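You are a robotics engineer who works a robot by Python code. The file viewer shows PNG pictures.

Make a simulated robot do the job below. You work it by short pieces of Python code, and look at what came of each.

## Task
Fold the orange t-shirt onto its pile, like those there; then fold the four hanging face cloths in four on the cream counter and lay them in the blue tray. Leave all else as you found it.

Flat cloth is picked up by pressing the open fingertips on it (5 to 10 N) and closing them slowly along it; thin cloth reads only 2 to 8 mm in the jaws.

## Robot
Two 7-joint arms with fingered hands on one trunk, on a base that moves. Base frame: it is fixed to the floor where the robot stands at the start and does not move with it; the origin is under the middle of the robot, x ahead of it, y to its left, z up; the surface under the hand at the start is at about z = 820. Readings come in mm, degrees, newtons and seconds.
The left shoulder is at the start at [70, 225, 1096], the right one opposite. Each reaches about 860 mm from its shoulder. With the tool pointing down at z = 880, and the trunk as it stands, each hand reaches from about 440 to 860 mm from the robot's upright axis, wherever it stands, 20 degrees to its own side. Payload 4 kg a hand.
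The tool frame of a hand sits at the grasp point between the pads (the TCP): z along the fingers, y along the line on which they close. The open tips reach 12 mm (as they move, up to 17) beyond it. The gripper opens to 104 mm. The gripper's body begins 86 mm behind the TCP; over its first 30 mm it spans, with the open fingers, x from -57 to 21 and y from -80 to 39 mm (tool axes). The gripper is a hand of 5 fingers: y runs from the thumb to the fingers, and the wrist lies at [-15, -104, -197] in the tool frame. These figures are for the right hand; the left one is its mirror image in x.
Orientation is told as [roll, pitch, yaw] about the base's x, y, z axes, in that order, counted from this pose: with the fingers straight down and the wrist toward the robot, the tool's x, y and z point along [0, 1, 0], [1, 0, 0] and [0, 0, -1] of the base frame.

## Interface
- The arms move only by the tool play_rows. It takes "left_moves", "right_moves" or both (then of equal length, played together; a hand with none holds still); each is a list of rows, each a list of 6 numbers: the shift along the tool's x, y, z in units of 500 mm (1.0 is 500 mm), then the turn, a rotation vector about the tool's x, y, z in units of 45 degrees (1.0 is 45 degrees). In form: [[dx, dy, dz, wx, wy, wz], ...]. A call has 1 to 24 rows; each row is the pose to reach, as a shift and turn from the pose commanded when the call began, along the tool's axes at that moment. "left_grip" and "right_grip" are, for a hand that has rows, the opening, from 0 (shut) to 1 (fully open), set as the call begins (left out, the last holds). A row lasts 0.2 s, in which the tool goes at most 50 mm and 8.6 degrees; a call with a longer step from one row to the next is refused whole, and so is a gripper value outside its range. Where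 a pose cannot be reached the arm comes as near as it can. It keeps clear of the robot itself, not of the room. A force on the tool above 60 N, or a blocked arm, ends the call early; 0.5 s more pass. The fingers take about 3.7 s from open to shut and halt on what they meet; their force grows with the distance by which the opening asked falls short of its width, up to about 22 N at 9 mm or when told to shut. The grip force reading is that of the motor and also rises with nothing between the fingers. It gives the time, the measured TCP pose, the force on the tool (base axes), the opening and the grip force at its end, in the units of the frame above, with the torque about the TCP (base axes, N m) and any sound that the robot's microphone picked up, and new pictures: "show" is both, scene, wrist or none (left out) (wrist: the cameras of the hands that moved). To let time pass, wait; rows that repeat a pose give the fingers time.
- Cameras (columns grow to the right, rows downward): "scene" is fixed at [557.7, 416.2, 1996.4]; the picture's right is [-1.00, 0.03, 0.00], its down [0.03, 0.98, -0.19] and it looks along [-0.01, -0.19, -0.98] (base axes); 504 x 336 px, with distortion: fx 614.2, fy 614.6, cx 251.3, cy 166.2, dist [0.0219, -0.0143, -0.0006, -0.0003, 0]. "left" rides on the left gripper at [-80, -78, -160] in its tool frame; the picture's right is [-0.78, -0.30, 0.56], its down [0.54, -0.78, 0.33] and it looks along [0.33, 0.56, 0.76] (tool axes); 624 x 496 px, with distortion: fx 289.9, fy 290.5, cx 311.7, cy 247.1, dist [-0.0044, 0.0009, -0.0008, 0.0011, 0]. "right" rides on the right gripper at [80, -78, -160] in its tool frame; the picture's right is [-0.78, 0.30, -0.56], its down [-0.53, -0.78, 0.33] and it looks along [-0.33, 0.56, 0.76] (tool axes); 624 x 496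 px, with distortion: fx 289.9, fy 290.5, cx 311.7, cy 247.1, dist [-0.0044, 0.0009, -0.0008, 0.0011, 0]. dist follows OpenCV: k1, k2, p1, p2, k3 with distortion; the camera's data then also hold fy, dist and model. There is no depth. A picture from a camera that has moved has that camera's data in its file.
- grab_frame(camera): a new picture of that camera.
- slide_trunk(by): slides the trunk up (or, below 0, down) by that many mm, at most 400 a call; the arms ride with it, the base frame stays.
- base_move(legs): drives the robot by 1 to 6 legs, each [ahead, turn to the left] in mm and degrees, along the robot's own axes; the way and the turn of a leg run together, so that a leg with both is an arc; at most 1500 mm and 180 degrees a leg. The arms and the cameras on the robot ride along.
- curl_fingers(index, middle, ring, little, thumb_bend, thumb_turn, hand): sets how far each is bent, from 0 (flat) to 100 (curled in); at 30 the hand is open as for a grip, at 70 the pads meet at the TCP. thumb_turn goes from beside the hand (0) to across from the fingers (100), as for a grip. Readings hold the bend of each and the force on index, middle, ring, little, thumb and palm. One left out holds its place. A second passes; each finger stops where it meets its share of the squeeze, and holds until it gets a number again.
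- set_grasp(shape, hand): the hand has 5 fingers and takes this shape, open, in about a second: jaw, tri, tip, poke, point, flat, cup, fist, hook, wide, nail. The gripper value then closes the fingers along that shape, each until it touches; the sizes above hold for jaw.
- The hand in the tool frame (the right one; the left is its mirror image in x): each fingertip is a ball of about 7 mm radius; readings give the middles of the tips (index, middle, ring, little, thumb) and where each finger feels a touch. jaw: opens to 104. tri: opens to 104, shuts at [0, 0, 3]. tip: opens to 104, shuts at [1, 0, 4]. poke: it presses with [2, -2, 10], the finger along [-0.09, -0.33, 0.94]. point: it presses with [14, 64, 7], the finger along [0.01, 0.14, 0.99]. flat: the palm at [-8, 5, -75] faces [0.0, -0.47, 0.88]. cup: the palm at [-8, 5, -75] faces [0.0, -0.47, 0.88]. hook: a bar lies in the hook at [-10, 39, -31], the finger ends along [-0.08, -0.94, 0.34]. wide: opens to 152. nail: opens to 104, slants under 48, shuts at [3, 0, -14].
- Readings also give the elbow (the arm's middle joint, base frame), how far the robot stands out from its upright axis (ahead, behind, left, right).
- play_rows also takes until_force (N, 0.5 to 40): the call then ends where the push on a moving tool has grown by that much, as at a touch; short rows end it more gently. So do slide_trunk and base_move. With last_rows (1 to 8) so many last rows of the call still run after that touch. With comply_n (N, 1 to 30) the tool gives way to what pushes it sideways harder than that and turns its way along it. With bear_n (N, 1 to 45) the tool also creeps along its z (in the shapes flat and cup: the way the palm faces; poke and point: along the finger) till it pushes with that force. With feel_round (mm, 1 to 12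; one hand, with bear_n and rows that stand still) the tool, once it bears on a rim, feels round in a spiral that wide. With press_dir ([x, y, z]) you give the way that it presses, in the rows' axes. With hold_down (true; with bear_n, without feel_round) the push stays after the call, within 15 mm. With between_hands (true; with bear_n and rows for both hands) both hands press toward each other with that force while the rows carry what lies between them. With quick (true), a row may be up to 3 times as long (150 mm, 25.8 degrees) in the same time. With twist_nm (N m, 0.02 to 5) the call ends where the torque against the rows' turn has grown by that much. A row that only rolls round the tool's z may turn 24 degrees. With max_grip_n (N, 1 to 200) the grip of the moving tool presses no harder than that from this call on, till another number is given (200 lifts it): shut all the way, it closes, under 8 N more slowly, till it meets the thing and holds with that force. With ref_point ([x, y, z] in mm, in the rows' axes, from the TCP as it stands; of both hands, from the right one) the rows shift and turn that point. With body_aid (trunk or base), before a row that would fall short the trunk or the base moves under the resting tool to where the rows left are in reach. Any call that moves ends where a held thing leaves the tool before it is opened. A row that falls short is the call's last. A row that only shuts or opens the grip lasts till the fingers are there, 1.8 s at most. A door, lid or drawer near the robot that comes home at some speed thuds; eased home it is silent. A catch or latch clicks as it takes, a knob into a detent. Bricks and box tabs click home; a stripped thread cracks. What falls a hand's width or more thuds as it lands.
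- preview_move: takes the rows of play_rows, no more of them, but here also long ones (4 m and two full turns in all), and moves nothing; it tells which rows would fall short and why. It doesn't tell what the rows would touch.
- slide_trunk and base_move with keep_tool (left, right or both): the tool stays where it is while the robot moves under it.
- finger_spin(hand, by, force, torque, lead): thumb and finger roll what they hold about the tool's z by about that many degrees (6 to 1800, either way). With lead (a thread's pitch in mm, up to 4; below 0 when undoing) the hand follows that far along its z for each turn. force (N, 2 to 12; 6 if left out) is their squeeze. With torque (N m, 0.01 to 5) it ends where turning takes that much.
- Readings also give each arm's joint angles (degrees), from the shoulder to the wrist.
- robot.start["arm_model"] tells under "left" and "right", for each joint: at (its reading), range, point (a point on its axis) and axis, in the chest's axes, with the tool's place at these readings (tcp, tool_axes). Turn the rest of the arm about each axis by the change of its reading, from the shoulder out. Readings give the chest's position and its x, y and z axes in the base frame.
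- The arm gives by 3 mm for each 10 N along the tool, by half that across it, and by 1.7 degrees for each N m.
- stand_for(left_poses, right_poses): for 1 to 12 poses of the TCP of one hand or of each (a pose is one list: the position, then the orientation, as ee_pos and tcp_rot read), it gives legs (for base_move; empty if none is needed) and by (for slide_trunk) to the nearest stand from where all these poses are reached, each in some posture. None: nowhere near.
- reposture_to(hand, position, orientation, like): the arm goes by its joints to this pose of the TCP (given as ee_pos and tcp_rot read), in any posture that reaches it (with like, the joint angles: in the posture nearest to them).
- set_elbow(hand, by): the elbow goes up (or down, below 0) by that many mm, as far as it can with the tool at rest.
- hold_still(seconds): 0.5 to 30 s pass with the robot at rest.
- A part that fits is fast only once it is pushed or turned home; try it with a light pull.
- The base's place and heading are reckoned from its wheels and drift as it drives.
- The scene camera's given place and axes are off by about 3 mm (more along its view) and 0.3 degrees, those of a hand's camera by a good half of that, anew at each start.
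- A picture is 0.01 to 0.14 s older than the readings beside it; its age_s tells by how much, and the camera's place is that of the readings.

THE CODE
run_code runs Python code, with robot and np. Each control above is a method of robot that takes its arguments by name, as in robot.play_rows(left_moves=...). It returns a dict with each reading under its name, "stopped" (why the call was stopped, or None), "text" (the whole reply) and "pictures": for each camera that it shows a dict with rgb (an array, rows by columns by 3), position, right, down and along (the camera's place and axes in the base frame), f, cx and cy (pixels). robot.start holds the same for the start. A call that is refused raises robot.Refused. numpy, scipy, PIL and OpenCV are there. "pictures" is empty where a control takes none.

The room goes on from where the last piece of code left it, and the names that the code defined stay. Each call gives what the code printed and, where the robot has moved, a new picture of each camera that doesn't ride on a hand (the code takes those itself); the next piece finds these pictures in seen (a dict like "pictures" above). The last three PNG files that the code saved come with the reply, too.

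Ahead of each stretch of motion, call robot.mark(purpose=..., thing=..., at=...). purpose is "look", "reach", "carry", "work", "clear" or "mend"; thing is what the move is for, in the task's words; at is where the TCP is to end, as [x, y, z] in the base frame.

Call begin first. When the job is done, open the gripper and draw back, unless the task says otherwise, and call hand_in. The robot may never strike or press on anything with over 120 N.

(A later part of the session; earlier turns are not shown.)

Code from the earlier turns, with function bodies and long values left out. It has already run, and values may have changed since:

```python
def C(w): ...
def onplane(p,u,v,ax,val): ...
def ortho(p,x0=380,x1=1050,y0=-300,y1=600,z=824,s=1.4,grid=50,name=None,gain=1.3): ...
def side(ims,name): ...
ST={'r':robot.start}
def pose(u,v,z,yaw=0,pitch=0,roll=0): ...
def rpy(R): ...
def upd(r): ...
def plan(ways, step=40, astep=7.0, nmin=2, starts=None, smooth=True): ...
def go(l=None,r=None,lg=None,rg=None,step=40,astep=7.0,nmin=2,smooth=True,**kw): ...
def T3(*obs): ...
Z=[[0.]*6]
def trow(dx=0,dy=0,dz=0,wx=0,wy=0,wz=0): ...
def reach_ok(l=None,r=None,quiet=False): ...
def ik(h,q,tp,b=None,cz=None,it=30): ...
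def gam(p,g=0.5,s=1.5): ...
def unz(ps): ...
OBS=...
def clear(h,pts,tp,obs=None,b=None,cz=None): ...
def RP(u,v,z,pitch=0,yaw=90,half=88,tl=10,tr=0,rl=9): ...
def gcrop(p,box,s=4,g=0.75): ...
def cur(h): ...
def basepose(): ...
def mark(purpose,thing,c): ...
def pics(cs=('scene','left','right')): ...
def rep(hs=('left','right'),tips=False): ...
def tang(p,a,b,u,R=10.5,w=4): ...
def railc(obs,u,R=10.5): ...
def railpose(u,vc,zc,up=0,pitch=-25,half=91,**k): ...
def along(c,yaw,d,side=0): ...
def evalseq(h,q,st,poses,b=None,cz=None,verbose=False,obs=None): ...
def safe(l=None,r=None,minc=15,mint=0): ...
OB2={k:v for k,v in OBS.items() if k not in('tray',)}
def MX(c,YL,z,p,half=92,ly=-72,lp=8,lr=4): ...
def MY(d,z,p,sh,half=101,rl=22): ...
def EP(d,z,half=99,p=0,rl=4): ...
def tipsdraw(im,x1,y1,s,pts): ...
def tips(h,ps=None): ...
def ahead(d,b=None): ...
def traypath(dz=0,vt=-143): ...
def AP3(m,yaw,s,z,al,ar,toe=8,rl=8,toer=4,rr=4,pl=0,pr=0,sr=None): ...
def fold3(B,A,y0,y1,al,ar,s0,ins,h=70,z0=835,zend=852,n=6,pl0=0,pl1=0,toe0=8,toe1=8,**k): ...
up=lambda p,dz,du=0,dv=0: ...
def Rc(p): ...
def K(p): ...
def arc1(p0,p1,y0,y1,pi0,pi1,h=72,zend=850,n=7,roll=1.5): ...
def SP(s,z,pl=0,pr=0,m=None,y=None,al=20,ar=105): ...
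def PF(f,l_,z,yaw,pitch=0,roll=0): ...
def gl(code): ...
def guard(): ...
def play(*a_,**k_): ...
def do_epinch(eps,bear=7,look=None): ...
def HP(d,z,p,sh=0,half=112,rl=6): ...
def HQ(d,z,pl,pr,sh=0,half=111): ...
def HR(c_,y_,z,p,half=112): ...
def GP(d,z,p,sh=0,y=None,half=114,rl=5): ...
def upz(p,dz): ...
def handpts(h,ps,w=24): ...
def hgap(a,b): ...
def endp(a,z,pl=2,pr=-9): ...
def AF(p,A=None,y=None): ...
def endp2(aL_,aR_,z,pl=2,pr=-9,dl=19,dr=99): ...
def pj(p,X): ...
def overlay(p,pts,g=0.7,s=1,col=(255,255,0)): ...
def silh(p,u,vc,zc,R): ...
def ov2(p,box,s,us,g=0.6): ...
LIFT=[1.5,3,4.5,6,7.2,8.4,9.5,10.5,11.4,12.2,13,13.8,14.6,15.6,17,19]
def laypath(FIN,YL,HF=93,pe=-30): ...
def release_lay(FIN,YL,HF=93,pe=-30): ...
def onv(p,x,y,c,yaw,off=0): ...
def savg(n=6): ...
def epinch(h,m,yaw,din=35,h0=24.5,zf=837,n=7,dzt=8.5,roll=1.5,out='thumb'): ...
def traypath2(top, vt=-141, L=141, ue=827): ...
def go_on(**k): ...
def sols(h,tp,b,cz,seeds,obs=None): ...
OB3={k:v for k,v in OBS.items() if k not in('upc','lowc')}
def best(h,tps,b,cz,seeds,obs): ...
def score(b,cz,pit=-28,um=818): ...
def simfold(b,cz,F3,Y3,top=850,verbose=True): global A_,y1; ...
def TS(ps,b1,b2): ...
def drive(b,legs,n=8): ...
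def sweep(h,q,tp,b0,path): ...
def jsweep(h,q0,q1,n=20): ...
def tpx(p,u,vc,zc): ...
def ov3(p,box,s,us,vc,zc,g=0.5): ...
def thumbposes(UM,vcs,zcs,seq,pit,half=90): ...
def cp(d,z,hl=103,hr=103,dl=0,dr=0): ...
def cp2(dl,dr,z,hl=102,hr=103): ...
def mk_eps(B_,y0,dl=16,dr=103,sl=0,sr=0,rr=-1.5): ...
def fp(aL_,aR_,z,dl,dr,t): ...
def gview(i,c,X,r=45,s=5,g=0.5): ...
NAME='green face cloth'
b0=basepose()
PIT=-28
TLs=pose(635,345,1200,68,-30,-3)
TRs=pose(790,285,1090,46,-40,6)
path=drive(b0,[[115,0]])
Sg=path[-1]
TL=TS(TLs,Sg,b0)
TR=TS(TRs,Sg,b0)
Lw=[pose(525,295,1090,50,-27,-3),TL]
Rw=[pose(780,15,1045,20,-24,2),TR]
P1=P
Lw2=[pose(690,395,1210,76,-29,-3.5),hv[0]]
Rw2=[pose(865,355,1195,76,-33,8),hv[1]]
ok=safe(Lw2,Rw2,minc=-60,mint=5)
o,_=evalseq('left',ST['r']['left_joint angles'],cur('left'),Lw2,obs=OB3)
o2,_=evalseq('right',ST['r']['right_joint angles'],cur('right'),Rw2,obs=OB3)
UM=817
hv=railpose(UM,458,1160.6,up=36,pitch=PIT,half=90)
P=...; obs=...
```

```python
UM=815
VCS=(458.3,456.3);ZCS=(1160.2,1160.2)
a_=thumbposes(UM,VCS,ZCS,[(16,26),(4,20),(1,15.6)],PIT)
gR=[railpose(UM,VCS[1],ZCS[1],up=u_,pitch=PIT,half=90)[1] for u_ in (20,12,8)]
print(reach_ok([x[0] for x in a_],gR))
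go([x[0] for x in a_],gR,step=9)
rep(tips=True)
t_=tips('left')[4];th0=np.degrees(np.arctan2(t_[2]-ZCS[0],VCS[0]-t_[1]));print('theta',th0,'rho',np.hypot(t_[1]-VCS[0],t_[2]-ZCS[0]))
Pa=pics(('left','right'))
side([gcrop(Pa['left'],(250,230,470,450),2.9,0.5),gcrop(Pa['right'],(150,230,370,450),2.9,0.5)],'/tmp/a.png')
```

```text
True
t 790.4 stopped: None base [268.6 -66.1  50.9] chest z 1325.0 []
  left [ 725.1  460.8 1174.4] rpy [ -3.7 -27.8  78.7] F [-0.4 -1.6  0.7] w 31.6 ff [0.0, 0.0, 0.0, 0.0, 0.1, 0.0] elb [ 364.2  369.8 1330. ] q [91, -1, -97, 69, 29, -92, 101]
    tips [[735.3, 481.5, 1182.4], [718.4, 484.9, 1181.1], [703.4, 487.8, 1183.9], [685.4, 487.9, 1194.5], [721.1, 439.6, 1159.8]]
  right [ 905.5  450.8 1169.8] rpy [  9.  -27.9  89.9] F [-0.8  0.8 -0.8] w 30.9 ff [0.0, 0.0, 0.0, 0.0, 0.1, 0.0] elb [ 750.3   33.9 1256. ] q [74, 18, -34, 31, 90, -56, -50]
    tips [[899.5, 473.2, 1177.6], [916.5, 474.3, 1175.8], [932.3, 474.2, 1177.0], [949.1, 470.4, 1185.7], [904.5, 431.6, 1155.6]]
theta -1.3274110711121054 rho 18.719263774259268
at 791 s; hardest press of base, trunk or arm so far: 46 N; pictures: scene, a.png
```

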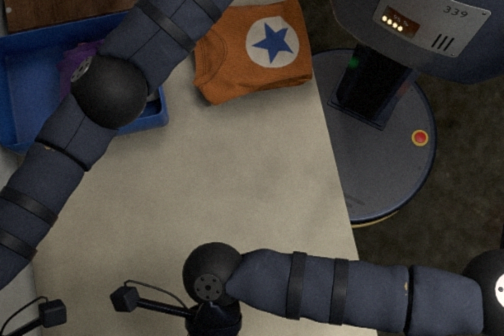

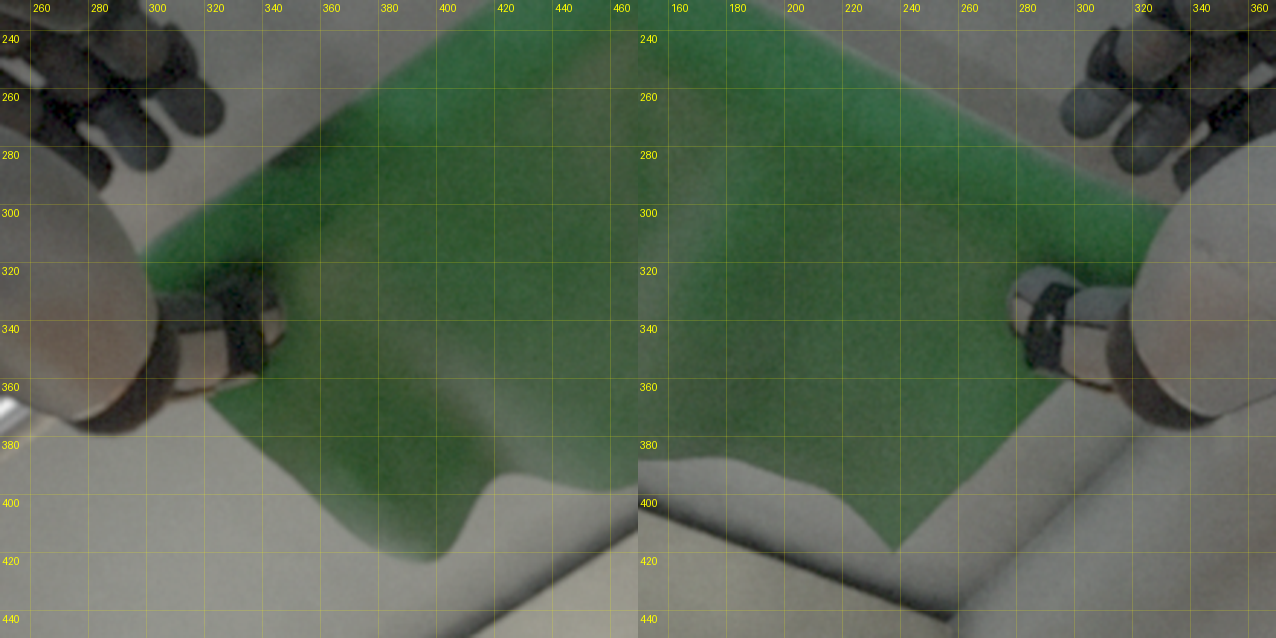

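```python
b_=thumbposes(UM,VCS,ZCS,[(t,16.8) for t in (-8,-17,-26)],PIT)
g0=(railpose(UM,457,1159.6,up=0,pitch=PIT,half=90)[0],railpose(UM,456,1160,up=0,pitch=PIT,half=90)[1])
gR=[railpose(UM,456,1160,up=u_,pitch=PIT,half=90)[1] for u_ in (5.5,3,1,0,0)]
play({'left':[x[0] for x in b_]+[b_[-1][0],g0[0]],'right':gR})
rep(tips=True)
if ST['ok']:
    upd(robot.play_rows(left_moves=Z*2,right_moves=Z*2,left_grip=0.0,right_grip=0.0,max_grip_n=7))
    rep(tips=True)
    P=pics(('left','right'))
    side([gcrop(P['left'],(250,230,470,450),2.9,0.5),gcrop(P['right'],(150,230,370,450),2.9,0.5)],'/tmp/b.png')
```

```text
t 793.7 stopped: None base [268.7 -66.   50.9] chest z 1325.0 []
  left [ 724.4  455.7 1162.4] rpy [ -3.7 -27.3  78.7] F [-1.2  0.9  0.2] w 32.0 ff [0.0, 0.0, 0.0, 0.0, 0.0, 0.0] elb [ 364.9  368.6 1323. ] q [90, -2, -97, 70, 29, -92, 102]
    tips [[734.6, 476.5, 1170.2], [717.6, 479.9, 1168.9], [702.7, 482.8, 1171.8], [684.6, 483.0, 1182.4], [721.1, 437.0, 1149.0]]
  right [ 904.7  453.9 1164. ] rpy [  9.  -27.9  90. ] F [-0.9  1.1 -1.6] w 30.9 ff [0.0, 0.0, 0.0, 0.0, 0.1, 0.0] elb [ 748.1   37.5 1256. ] q [74, 17, -34, 29, 90, -56, -51]
    tips [[898.7, 476.3, 1171.8], [915.8, 477.4, 1170.0], [931.5, 477.4, 1171.2], [948.3, 473.6, 1179.9], [903.9, 434.7, 1149.8]]
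t 795.6 stopped: None base [268.7 -66.   50.9] chest z 1325.0 []
  left [ 724.   457.3 1163.8] rpy [ -3.7 -27.3  78.7] F [-1.   3.8  2.1] w 9.5 ff [0.1, 0.0, 0.0, 0.0, 0.0, 0.1] elb [ 364.9  368.6 1323. ] q [90, -2, -97, 69, 29, -92, 102]
    tips [[732.9, 471.6, 1166.8], [715.7, 472.0, 1165.2], [698.1, 472.9, 1164.6], [681.5, 467.1, 1175.0], [721.9, 443.3, 1151.7]]
  right [ 903.7  455.2 1167.8] rpy [  8.6 -28.4  90.3] F [-0.1  3.1  4.5] w 6.8 ff [0.0, 0.1, 0.0, 0.0, 0.0, 0.1] elb [ 748.1   37.5 1256. ] q [74, 17, -34, 30, 90, -56, -51]
    tips [[897.5, 467.9, 1169.4], [914.7, 469.4, 1168.3], [931.4, 468.4, 1168.4], [947.2, 458.6, 1176.3], [904.0, 441.2, 1156.0]]
at 796 s; hardest press of base, trunk or arm so far: 46 N; pictures: scene, b.png
```

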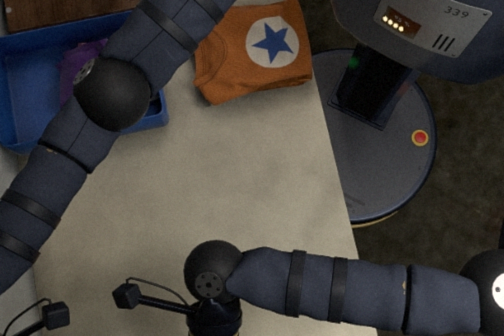

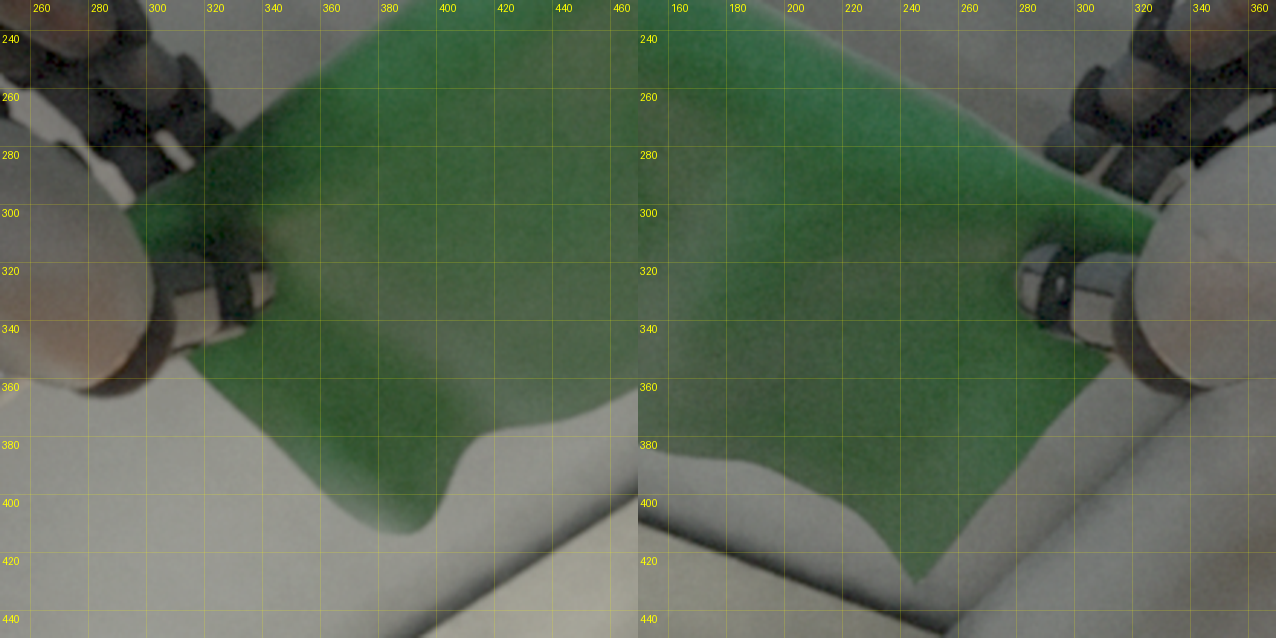

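```python
rows=[trow(dz=-d) for d in LIFT]
upd(robot.play_rows(left_moves=rows,right_moves=rows,max_grip_n=11))
rep(tips=True)
P=pics(('left','right'))
side([gcrop(P['left'],(250,230,470,450),2.9,0.5),gcrop(P['right'],(150,230,370,450),2.9,0.5)],'/tmp/b.png')
```

```text
t 800.1 stopped: None base [268.7 -66.   50.9] chest z 1324.9 []
  left [ 722.4  447.2 1179.2] rpy [ -3.7 -27.3  78.6] F [1.6 2.8 0.3] w 4.4 ff [0.0, 0.0, 0.0, 0.0, 0.0, 0.0] elb [ 364.9  368.6 1331. ] q [91, -2, -96, 71, 29, -94, 101]
    tips [[730.9, 457.2, 1180.6], [714.8, 459.3, 1178.7], [696.8, 455.9, 1179.3], [680.0, 456.6, 1190.3], [723.1, 440.0, 1173.8]]
  right [ 907.2  445.3 1180.5] rpy [  8.8 -28.1  90. ] F [-1.9  1.7 -0.4] w 5.4 ff [0.0, 0.0, 0.0, 0.0, 0.1, 0.0] elb [ 755.1   27.7 1255. ] q [74, 19, -34, 34, 89, -57, -48]
    tips [[900.1, 455.6, 1182.0], [917.3, 455.5, 1180.0], [934.1, 454.7, 1182.1], [950.2, 447.6, 1187.2], [905.4, 438.8, 1174.2]]
at 801 s; hardest press of base, trunk or arm so far: 46 N; pictures: scene, b.png
```

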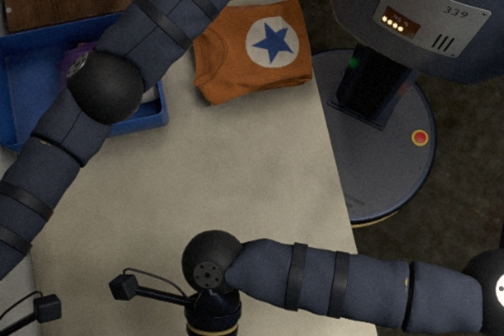

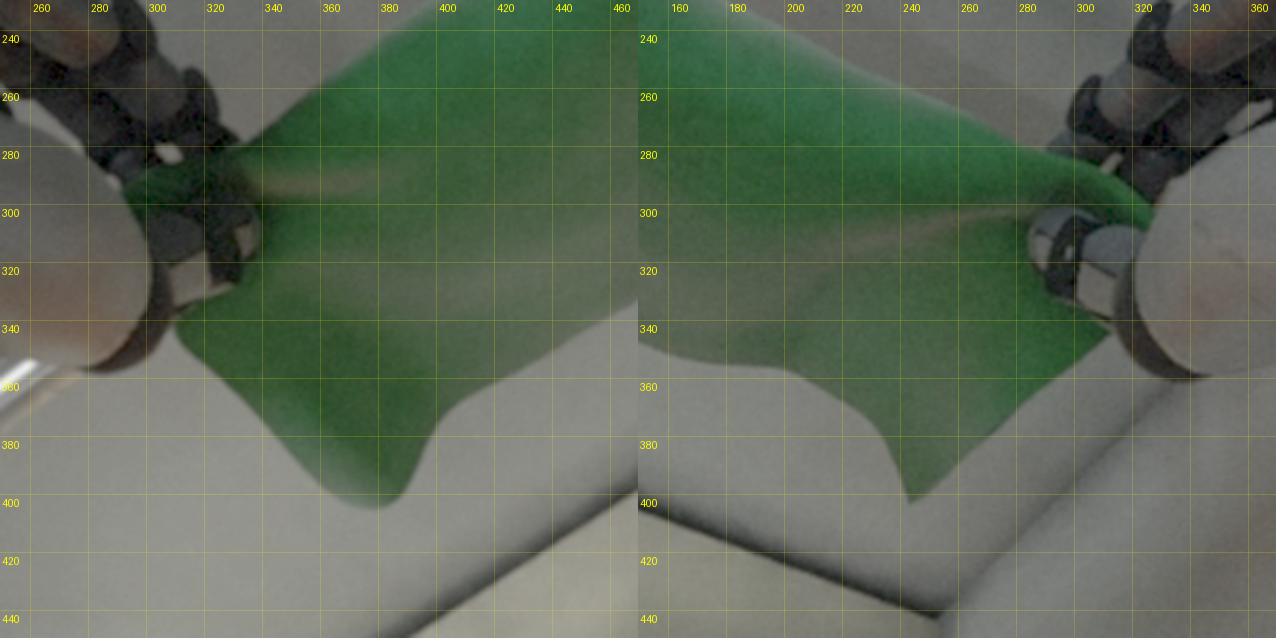

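```python
OBS['lowc']=((940,447,1150),(970,535,1172));OB2['lowc']=OBS['lowc']
W1=[RP(814,430,1202,-31,90,half=93),RP(812,378,1212,-36,87,half=93),RP(805,318,1190,-39,76,half=94),RP(795,300,1150,-40,64,half=95)]
ok=safe(*unz(W1),minc=15,mint=0);print(ok)
if ok:
    mark('carry',NAME,RP(582,186,841,-27,40)[1])
    go(*unz(W1),step=30,max_grip_n=200)
    rep()
    P=pics();side([gam(P['left'],0.6,1),gam(P['right'],0.6,1)],'/tmp/c.png')
    b1=basepose();path=drive(b1,[[-115,0]]);print(np.round(path[-1],1))
    for h in ('left','right'):
        q=ST['r'][h+'_joint angles'];tp_=cur(h)
        for b in path[::4]:
            q,e,pts=ik(h,q,tp_,b);cl=clear(h,pts,tp_);print(h[0],round(e),np.round(q).astype(int).tolist(),np.round(pts[3]),{k:v for k,v in cl.items() if v<70})
```

```text
left end q [92, 4, -107, 100, 14, -91, 109] elb [ 344.  388. 1330.] err 0 {'upr': 31, 'torso': 29}
right end q [25, 51, -19, 107, 47, -32, 18] elb [ 750. -230. 1139.] err 0 {'back': 23, 'fan': 10}
False
at 801 s; hardest press of base, trunk or arm so far: 46 N; pictures: none, as the robot has not moved
```

```python
W1=W1[:2]+[RP(802,322,1195,-40,74,half=95)]
ok=safe(*unz(W1),minc=15,mint=0);print(ok)
if ok:
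    mark('carry',NAME,RP(582,186,841,-27,40)[1])
    go(*unz(W1),step=30,max_grip_n=200)
    rep()
    P=pics();side([gam(P['left'],0.6,1),gam(P['right'],0.6,1)],'/tmp/c.png')
    b1=basepose();path=drive(b1,[[-115,0]]);print(np.round(path[-1],1))
    for h in ('left','right'):
        q=ST['r'][h+'_joint angles'];tp_=cur(h)
        for b in path[::2]:
            q,e,pts=ik(h,q,tp_,b);cl=clear(h,pts,tp_);print(h[0],round(e),np.round(q).astype(int).tolist(),np.round(pts[3]),{k:v for k,v in cl.items() if v<70})
```

```text
left end q [95, 0, -102, 95, 20, -100, 106] elb [ 363.  371. 1347.] err 0 {'upr': 30, 'torso': 30}
right end q [41, 49, -26, 94, 75, -36, -7] elb [ 777. -185. 1169.] err 0 {'back': 23}
True
t 802.8 stopped: None base [268.7 -66.   50.9] chest z 1325.6 []
  left [ 710.4  348.2 1194.4] rpy [ -0.9 -39.5  61.4] F [ 0.2 -0.7 -0.1] w 3.1 ff [0.0, 0.0, 0.0, 0.1, 0.0, 0.1] elb [ 359.  374. 1319.] q [89, 0, -97, 94, 14, -102, 101]
  right [ 893.6  295.7 1194.7] rpy [  9.3 -40.1  74. ] F [-4.3  1.7  1. ] w 2.0 ff [0.0, 0.0, 0.0, 0.0, 0.1, 0.0] elb [ 776.2 -186.3 1171. ] q [40, 50, -26, 94, 76, -35, -8]
[ 196.2 -155.2   50.9]
l 0 [89, 0, -97, 95, 14, -102, 101] [ 360.  375. 1319.] {'upr': 40, 'torso': 36}
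l 0 [89, 0, -97, 89, 14, -97, 100] [ 343.  352. 1320.] {'upr': 65, 'torso': 36}
l 0 [89, 0, -97, 83, 14, -92, 99] [ 327.  327. 1320.] {'torso': 35}
l 0 [89, -2, -97, 77, 14, -87, 97] [ 314.  300. 1319.] {'torso': 33}
l 0 [89, -3, -97, 69, 14, -81, 96] [ 303.  271. 1318.] {'torso': 31}
r 0 [41, 50, -26, 94, 76, -35, -8] [ 778. -186. 1170.] {'fan': 54}
r 0 [45, 46, -28, 87, 78, -36, -13] [ 762. -180. 1171.] {'fan': 60}
r 0 [50, 42, -29, 79, 80, -37, -19] [ 745. -173. 1175.] {'fan': 63}
r 0 [54, 37, -30, 70, 83, -38, -25] [ 726. -165. 1182.] {'fan': 68}
r 0 [59, 33, -30, 60, 86, -39, -33] [ 705. -155. 1194.] {}
at 803 s; hardest press of base, trunk or arm so far: 46 N; pictures: scene, c.png
```

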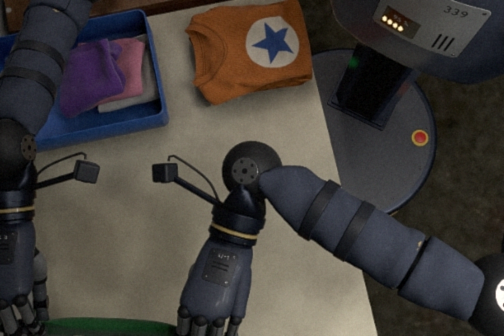

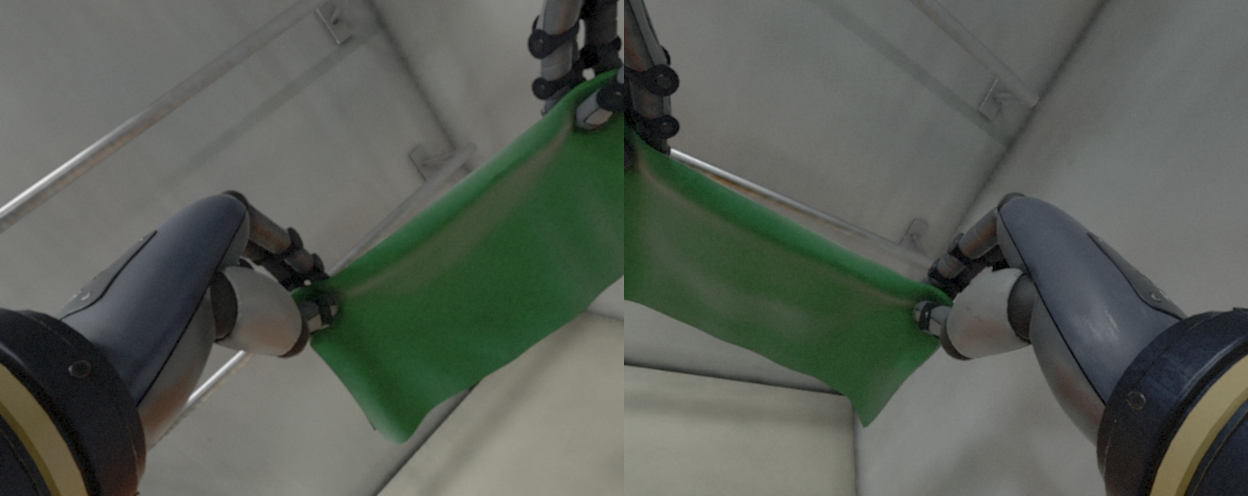

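```python
r=upd(robot.base_move(legs=[[-115,0]],keep_tool='both'))
rep()
F3=(580,188);Y3=39;HF=95
w=[RP(760,312,1100,-42,55,half=HF),RP(*along(F3,Y3,172,-4),1000,-44,Y3,half=HF)]
ok=ST['r']['stopped'] is None and safe(*unz(w),minc=15,mint=0);print(ok)
if ok:
    go(*unz(w),step=38)
    rep()
    P=pics();side([gam(P['left'],0.6,1),gam(P['right'],0.6,1)],'/tmp/c.png')
```

```text
t 808.5 stopped: None base [ 195.8 -153.1   50.9] chest z 1320.3 []
  left [ 712.9  350.7 1195.8] rpy [ -0.8 -39.4  60.9] F [ 0.7  0.9 -0.4] w 3.1 ff [0.0, 0.1, 0.0, 0.0, 0.0, 0.0] elb [ 303.6  274.8 1319. ] q [90, -4, -98, 69, 16, -80, 96]
  right [ 896.8  297.9 1194.9] rpy [  9.3 -40.1  74. ] F [-2.   1.4  0.3] w 2.0 ff [0.0, 0.0, 0.0, 0.0, 0.0, 0.0] elb [ 706.5 -150.  1190. ] q [59, 33, -29, 60, 85, -40, -33]
left end q [73, 18, -109, 77, -30, -41, 121] elb [ 189.  332. 1219.] err 0 {}
right end q [9, 3, -5, 98, -18, -27, 28] elb [ 473. -199.  998.] err 0 {'fan': 33, 'torso': 22}
True
t 811.0 stopped: None base [ 195.8 -153.2   50.9] chest z 1320.0 []
  left [656.5 366.9 999. ] rpy [  0.4 -43.2  25.3] F [-0.5  1.   2.1] w 3.1 ff [0.1, 0.0, 0.0, 0.0, 0.1, 0.1] elb [ 183.5  332.9 1208. ] q [70, 19, -106, 77, -30, -40, 118]
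  right [775.9 218.8 999.9] rpy [  9.  -43.7  38.8] F [-1.   1.1  0.7] w 2.0 ff [0.1, 0.1, 0.0, 0.0, 0.0, 0.0] elb [ 489.  -209.3  999. ] q [8, 7, -8, 99, -22, -29, 36]
at 812 s; hardest press of base, trunk or arm so far: 46 N; pictures: scene, c.png
```

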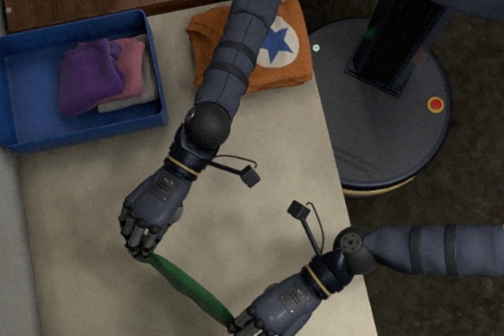

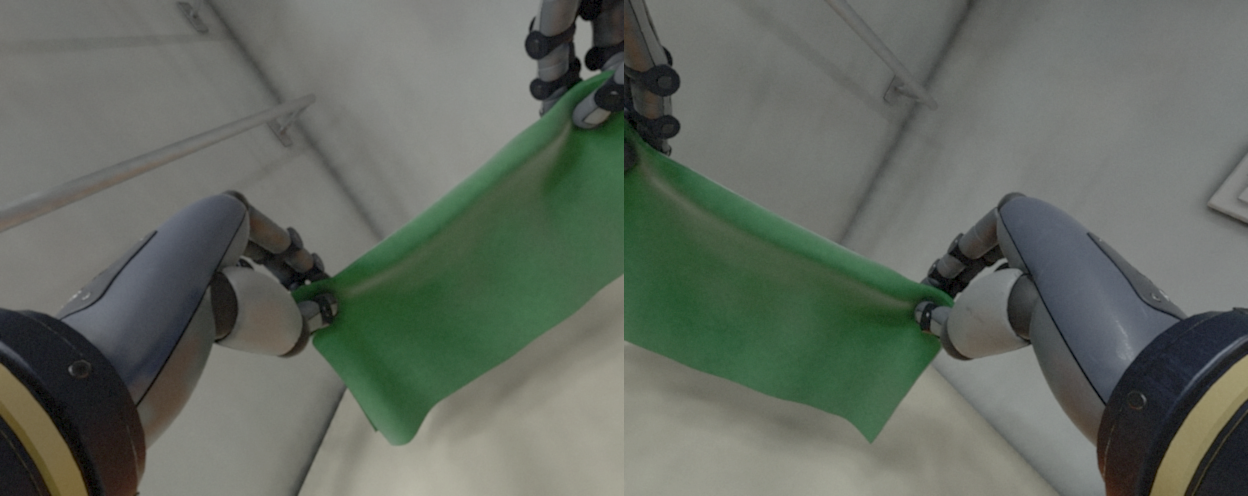

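```python
print(F3,Y3,HF,NAME)
lp=[RP(*along(F3,Y3,d,s_),z,p,Y3,half=HF) for d,z,p,s_ in ((165,978,-44,-5),(140,962,-43,-4),(112,944,-41,-3),(80,914,-37,-2),(46,876,-32,0),(16,847,-28,0),(0,841,-27,0))]
print(safe(*unz(lp),minc=8,mint=-10))
rep()
```

```text
(580, 188) 39 95 green face cloth
left end q [57, 26, -114, 91, -29, -48, 116] elb [ 122.  320. 1150.] err 0 {}
right end q [-16, 1, -8, 104, -27, -26, 38] elb [ 370. -300.  998.] err 0 {'pile': 15, 'torso': 2}
True
t 811.0 stopped: None base [ 195.8 -153.2   50.9] chest z 1320.0 []
  left [656.5 366.9 999. ] rpy [  0.4 -43.2  25.3] F [-0.5  1.   2.1] w 3.1 ff [0.1, 0.0, 0.0, 0.0, 0.1, 0.1] elb [ 183.5  332.9 1208. ] q [70, 19, -106, 77, -30, -40, 118]
  right [775.9 218.8 999.9] rpy [  9.  -43.7  38.8] F [-1.   1.1  0.7] w 2.0 ff [0.1, 0.1, 0.0, 0.0, 0.0, 0.0] elb [ 489.  -209.3  999. ] q [8, 7, -8, 99, -22, -29, 36]
at 813 s; hardest press of base, trunk or arm so far: 46 N; pictures: scene
```

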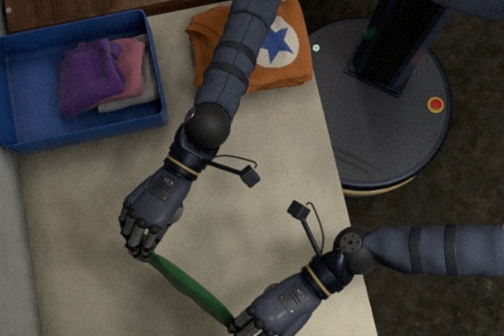

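```python
mark('work',NAME,lp[-1][1])
go(*unz(lp),step=28)
rep()
p=savg()
ortho(p,430,880,30,480,826,s=2.0,name='o.png')
```

```text
t 815.3 stopped: None base [ 195.8 -153.2   50.9] chest z 1320.4 []
  left [520.  262.  841.4] rpy [ -4.  -26.7  27.7] F [-1.3  0.9  2.1] w 3.1 ff [0.0, 0.0, 0.0, 0.0, 0.1, 0.1] elb [ 121.4  321.4 1148. ] q [57, 26, -113, 91, -29, -48, 116]
  right [640.2 114.4 840.6] rpy [  9.2 -27.2  39.1] F [-1.4  1.1  0.8] w 1.0 ff [0.1, 0.0, 0.0, 0.0, 0.1, 0.1] elb [ 428.4 -326.8 1002. ] q [-14, 12, -18, 104, -37, -32, 60]
at 815 s; hardest press of base, trunk or arm so far: 46 N; pictures: scene, o.png
```

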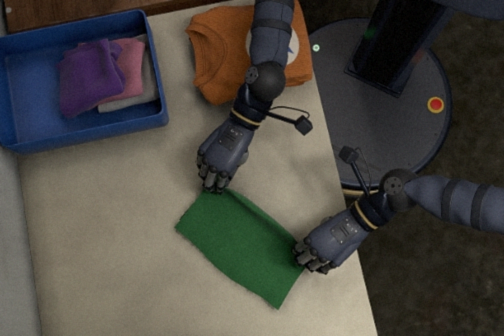

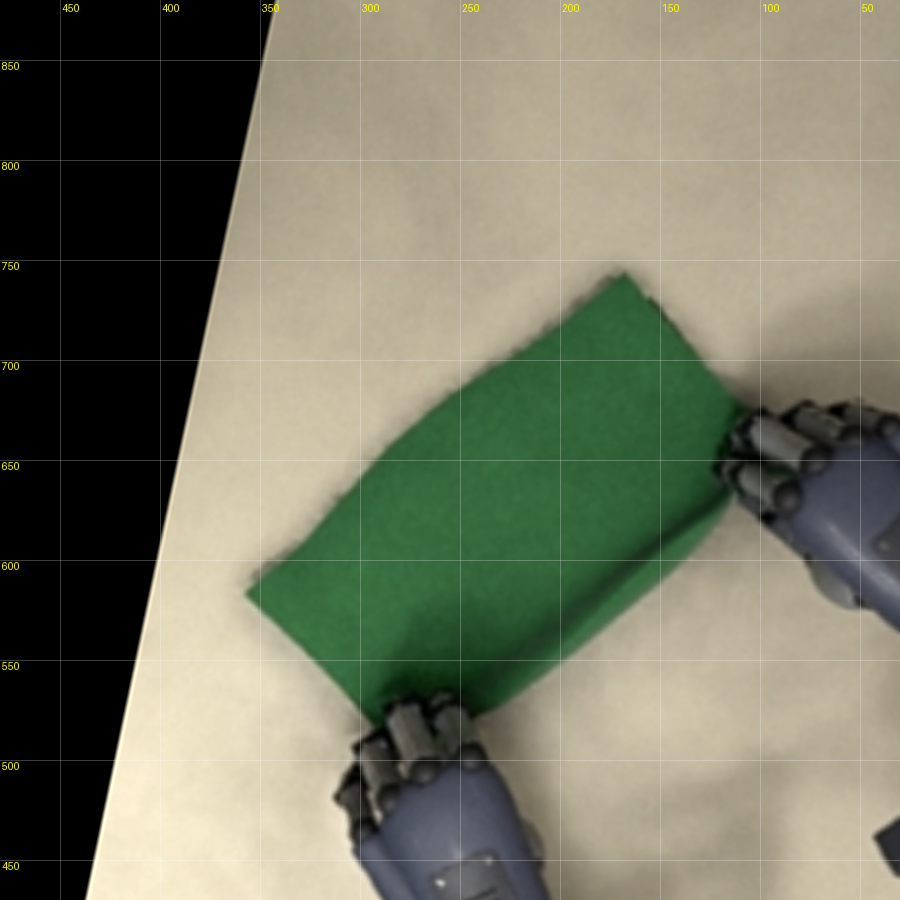

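```python
P=pics()
side([gam(P['left'],0.7,1.3),gam(P['right'],0.7,1.3)],'w.png')
```

```text
at 815 s; hardest press of base, trunk or arm so far: 46 N; pictures: w.png
```

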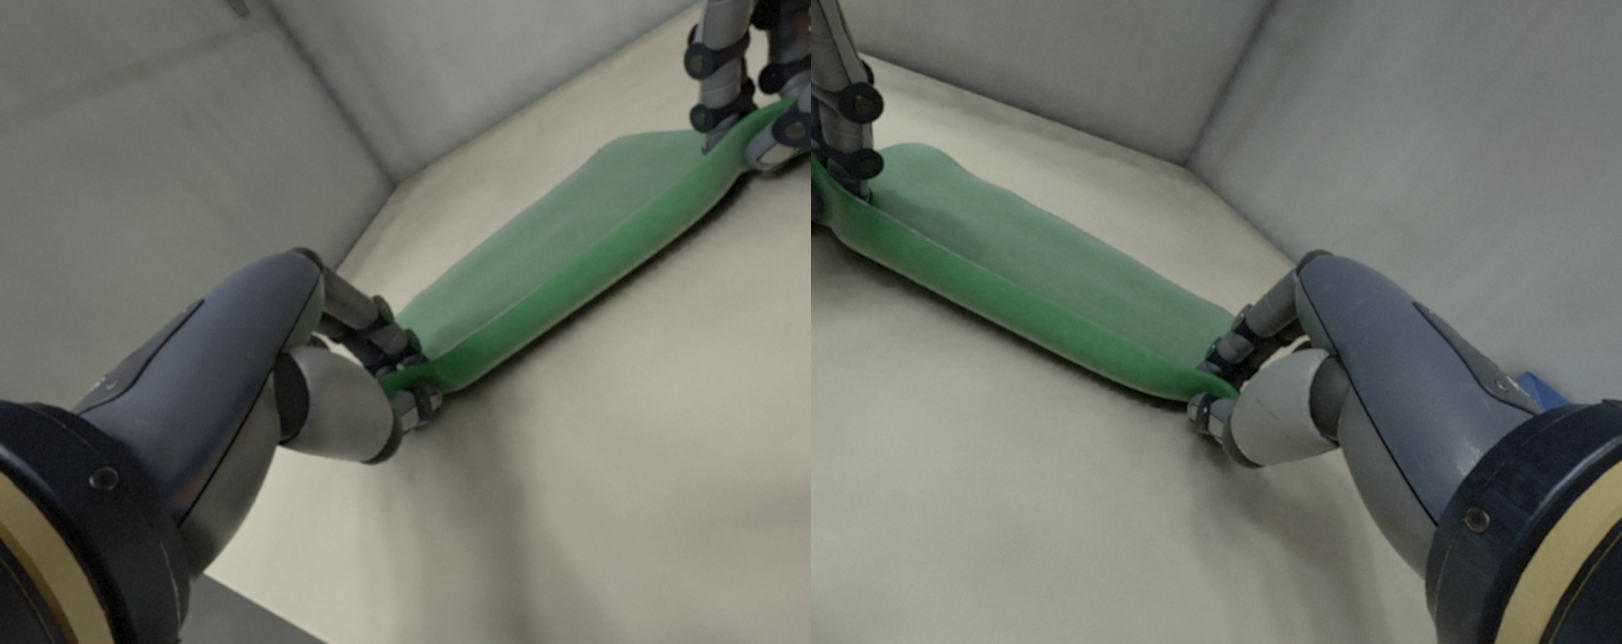

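```python
e1=RP(*along(F3,Y3,-28),849,-23,Y3,half=HF);e2=RP(*along(F3,Y3,-28),893,-12,Y3,half=HF)
mark('clear',NAME,e2[1])
go(*RP(*along(F3,Y3,-4),845,-26,Y3,half=HF),lg=0.29,rg=0.29,nmin=5)
rep()
go_on(l=[e1[0],e2[0]],r=[e1[1],e2[1]],step=24)
rep()
p=savg()
ortho(p,430,880,30,480,826,s=2.0,name='o.png')
P=pics()
side([gam(P['left'],0.7,1.3),gam(P['right'],0.7,1.3)],'w.png')
```

```text
t 816.5 stopped: None base [ 195.8 -153.2   50.9] chest z 1320.4 []
  left [517.7 259.9 845.2] rpy [ -4.  -25.3  27.8] F [-0.4  0.7  0.6] w 30.6 ff [0.0, 0.0, 0.1, 0.0, 0.1, 0.0] elb [ 121.1  324.5 1153. ] q [58, 27, -114, 93, -26, -48, 114]
  right [637.1 112.4 844.7] rpy [  9.  -26.   39.2] F [-0.9  2.2  0.3] w 29.9 ff [0.0, 0.1, 0.0, 0.0, 0.0, 0.1] elb [ 431.9 -329.6 1003. ] q [-14, 13, -19, 106, -35, -34, 58]
t 817.9 stopped: None base [ 195.8 -153.2   50.9] chest z 1320.6 []
  left [497.5 244.3 893.2] rpy [ -6.8 -12.1  28.9] F [ 0.4 -0.3 -1.2] w 30.6 ff [0.0, 0.0, 0.0, 0.0, 0.1, 0.0] elb [ 125.3  352.3 1215. ] q [71, 30, -116, 105, 2, -48, 102]
  right [617.7  95.8 893.4] rpy [  8.9 -12.2  38.6] F [-1.4  2.1 -0.2] w 29.9 ff [0.0, 0.1, 0.0, 0.0, 0.0, 0.0] elb [ 473.1 -328.7 1008. ] q [-10, 19, -21, 120, -13, -61, 47]
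at 818 s; hardest press of base, trunk or arm so far: 46 N; pictures: scene, o.png, w.png
```

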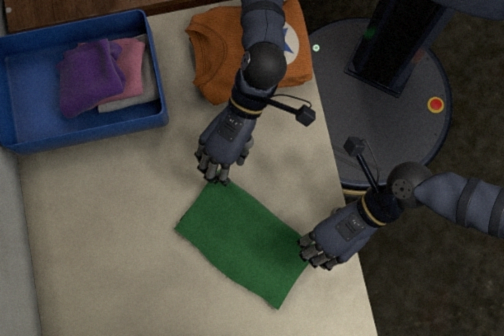

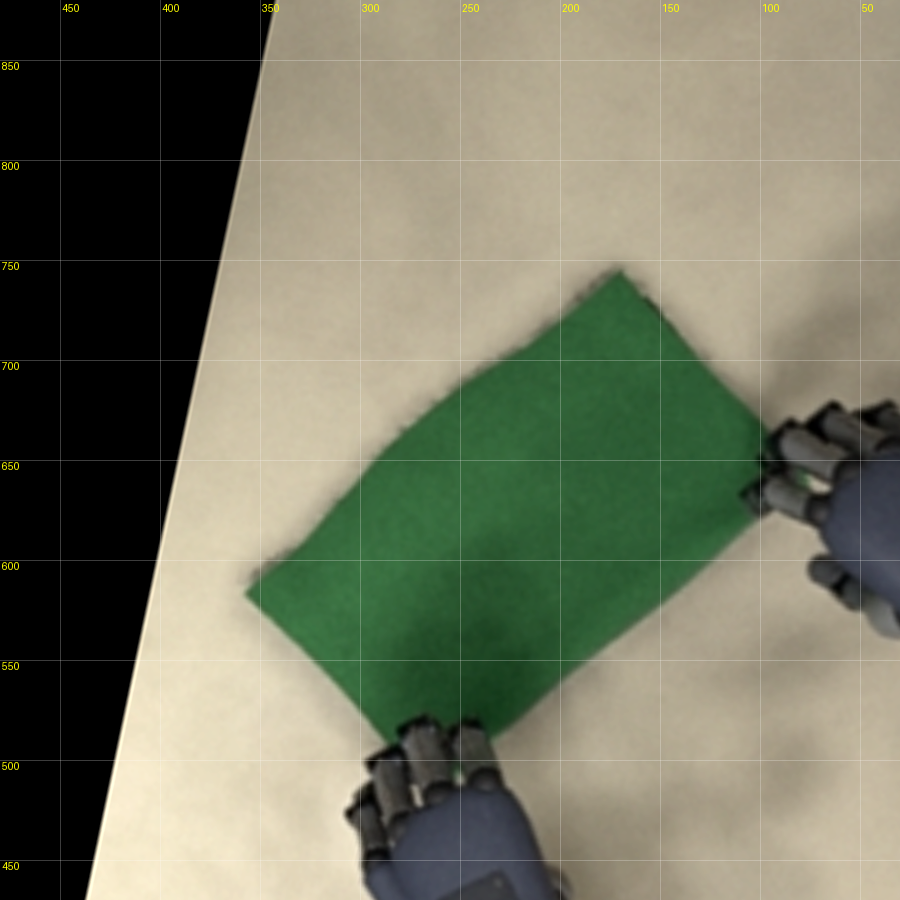

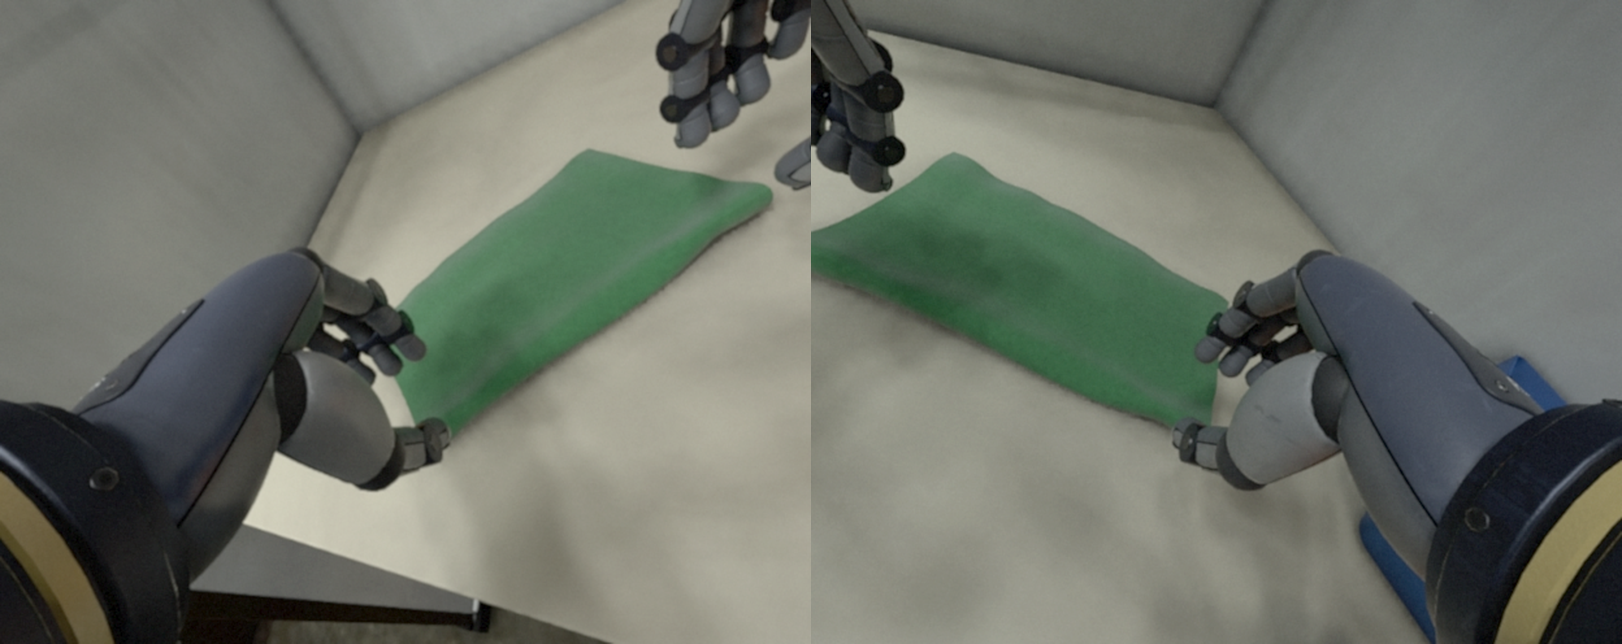

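```python
a=ortho(p,450,800,40,400,829,s=2.2,gain=1.6);b=ortho(P['left'],450,800,40,400,829,s=2.2,gain=1.6);c=ortho(P['right'],450,800,40,400,829,s=2.2,gain=1.6)
side([b,c],'o2.png')
a.save('o.png')
gcrop(p,(160,165,330,320),6,0.6).save('z.png')
```

```text
at 818 s; hardest press of base, trunk or arm so far: 46 N; pictures: o2.png, o.png, z.png
```

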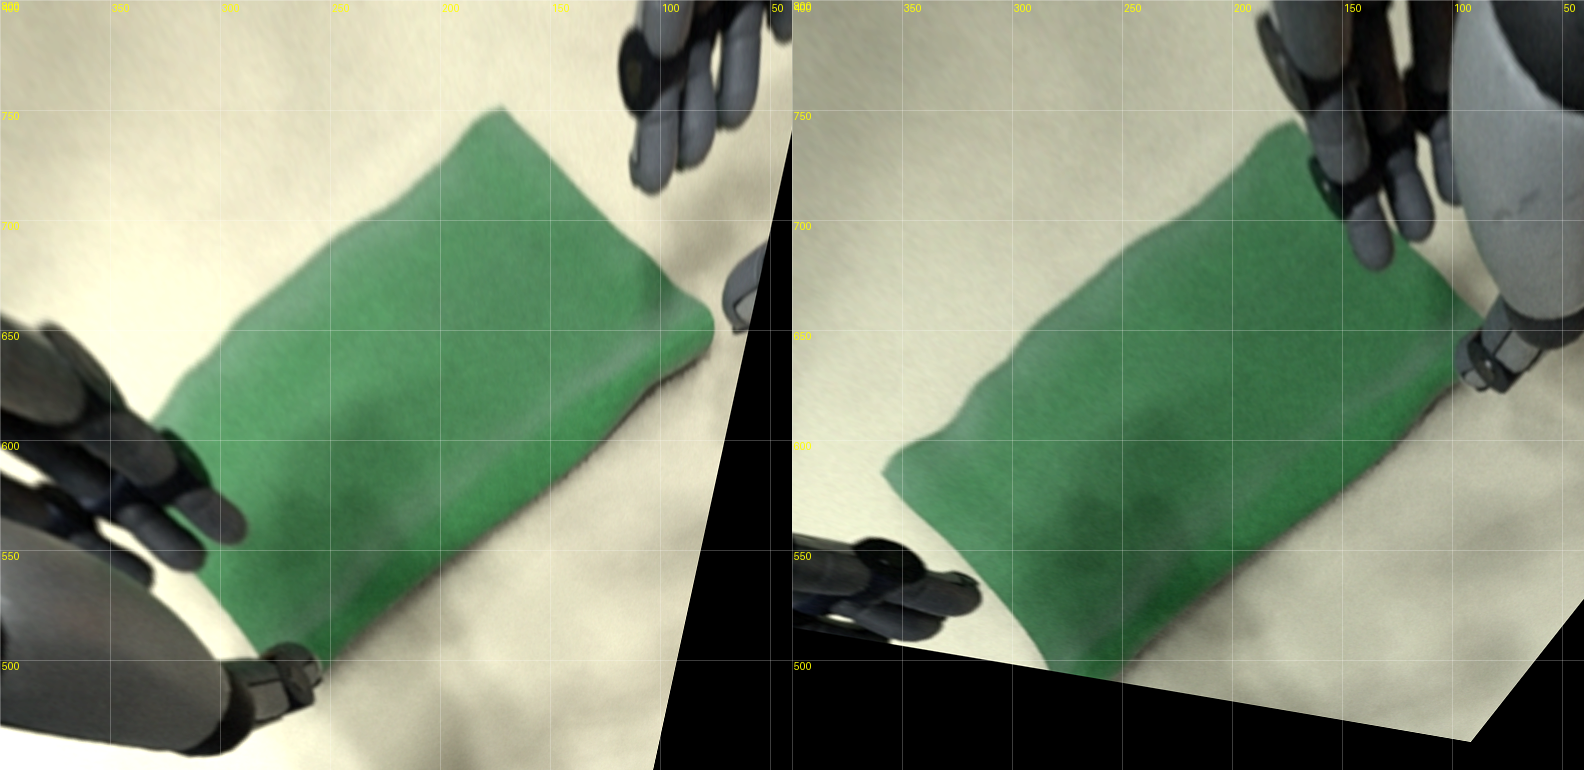

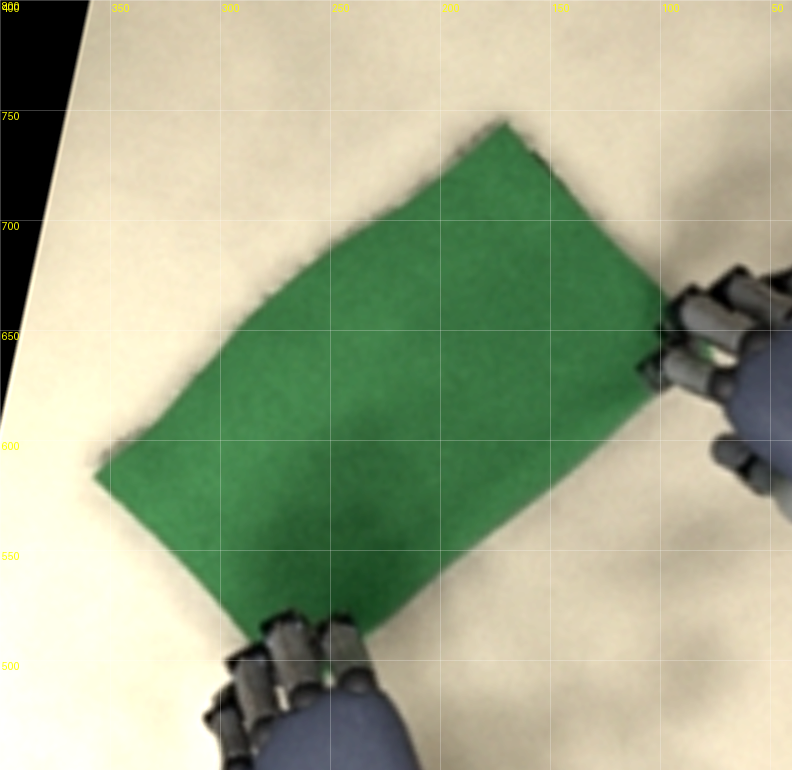

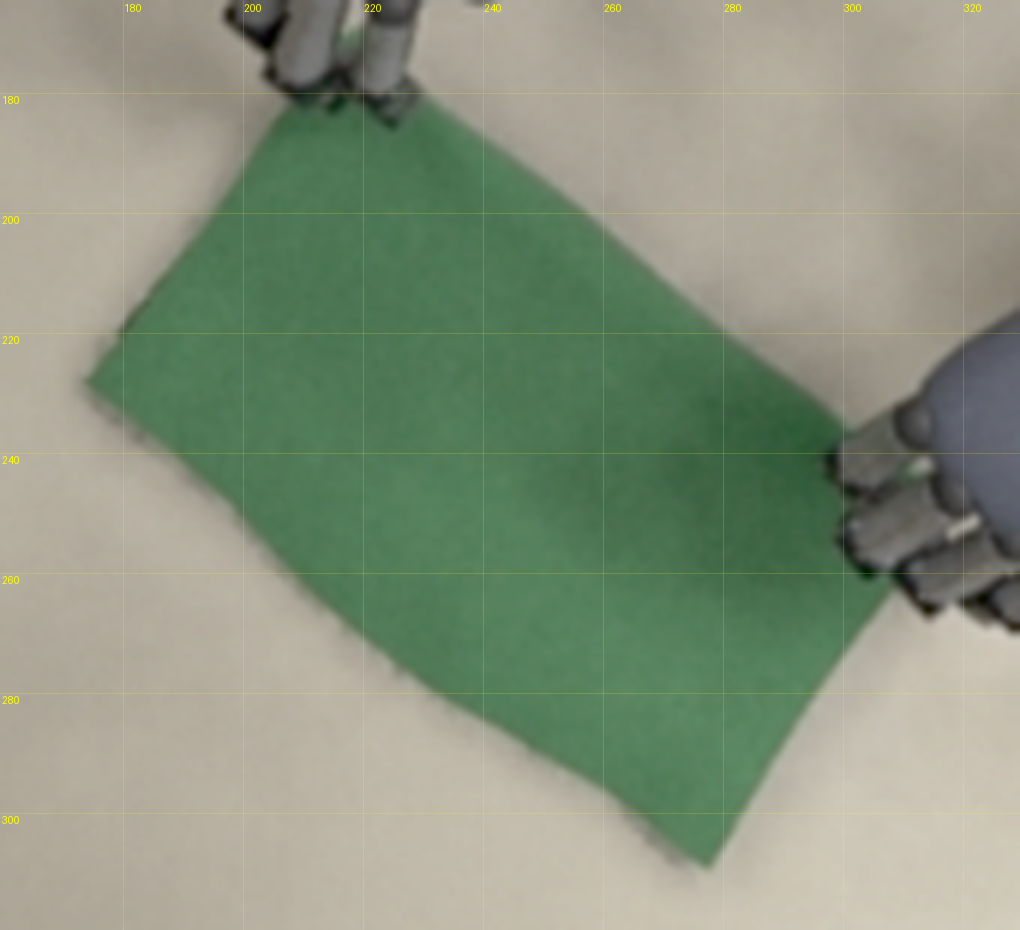

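```python
B_=(478.6,268.5);y0=40.0;A_=(641,79);y1=41.0;toe=19
eL,eR=mk_eps(B_,y0,17,104,0,0)
hL,hR=upz(eL[0],20),upz(eR[0],20)
print(hL[0],rpy(hL[1]),hR[0],rpy(hR[1]))
print('gap',[round(hgap(a,b)) for a,b in zip(eL,eR)])
im=ortho(p,430,800,40,420,829,s=2.2,gain=1.6)
```

```text
[500.4 274.1 853.5] [  5.5  -6.6 -31. ] [564.  326.8 854. ] [ -1.5   4.8 124. ]
gap [-3, -4, -5, -5, -5, -5, -4, -4, -4, -4]
at 818 s; hardest press of base, trunk or arm so far: 46 N; pictures: none, as the robot has not moved
```

```python
eL,eR=mk_eps(B_,y0,16,108,0,0)
hL,hR=upz(eL[0],20),upz(eR[0],20)
print('gap',[round(hgap(a,b)) for a,b in zip(eL,eR)])
wl=[pose(492,256,896,12,-11,-3),pose(492,268,890,-14,-9,3),pose(496,272,876,-28,-7,5),hL]
wr=[pose(645,150,900,60,-8,5),pose(640,255,897,92,-2,2),pose(596,312,880,116,3,0),hR]
pl=plan({'left':wl,'right':wr},step=42)
print(len(pl['left']),[round(hgap(a,b)) for a,b in zip(pl['left'],pl['right'])])
print(safe(wl,wr,minc=8,mint=-10))
def tp_open(h,ps,hh):
    s=1 if h=='right' else -1
    T=[[6*s,hh,4],[-11*s,hh,4],[-27*s,hh,0],[0,-hh,3]]
    return [ps[0]+ps[1]@np.array(t) for t in T]
im=ortho(p,430,700,150,420,829,s=3,gain=1.6)
tipsdraw(im,700,420,3,tp_open('left',eL[0],24.5)+tp_open('right',eR[0],27.5)).save('o.png')
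for h,e,hh in (('left',eL,24.5),('right',eR,27.5)):
    print([(AF(t,B_,y0),round(t[2],1)) for t in tp_open(h,e[0],hh)])
```

```text
gap [1, 1, 0, 0, -1, 0, 1, 1, 1, 1]
14 [56, 76, 94, 106, 102, 86, 72, 63, 57, 48, 38, 27, 11, 1]
left end q [82, 22, -133, 79, -5, 11, 76] elb [ 174.  349. 1262.] err 0 {}
right end q [50, 3, -53, 46, 62, -58, -49] elb [ 579.  -40. 1116.] err 0 {'torso': 25}
True
[((np.float64(22.1), np.float64(-35.0)), np.float64(831.8)), ((np.float64(38.1), np.float64(-29.3)), np.float64(833.4)), ((np.float64(52.6), np.float64(-23.7)), np.float64(838.8)), ((np.float64(11.8), np.float64(13.1)), np.float64(827.7))]
[((np.float64(103.9), np.float64(17.3)), np.float64(827.5)), ((np.float64(120.8), np.float64(15.5)), np.float64(828.0)), ((np.float64(136.6), np.float64(14.2)), np.float64(832.4)), ((np.float64(104.1), np.float64(-37.8)), np.float64(833.3))]
at 818 s; hardest press of base, trunk or arm so far: 46 N; pictures: scene, o.png
```

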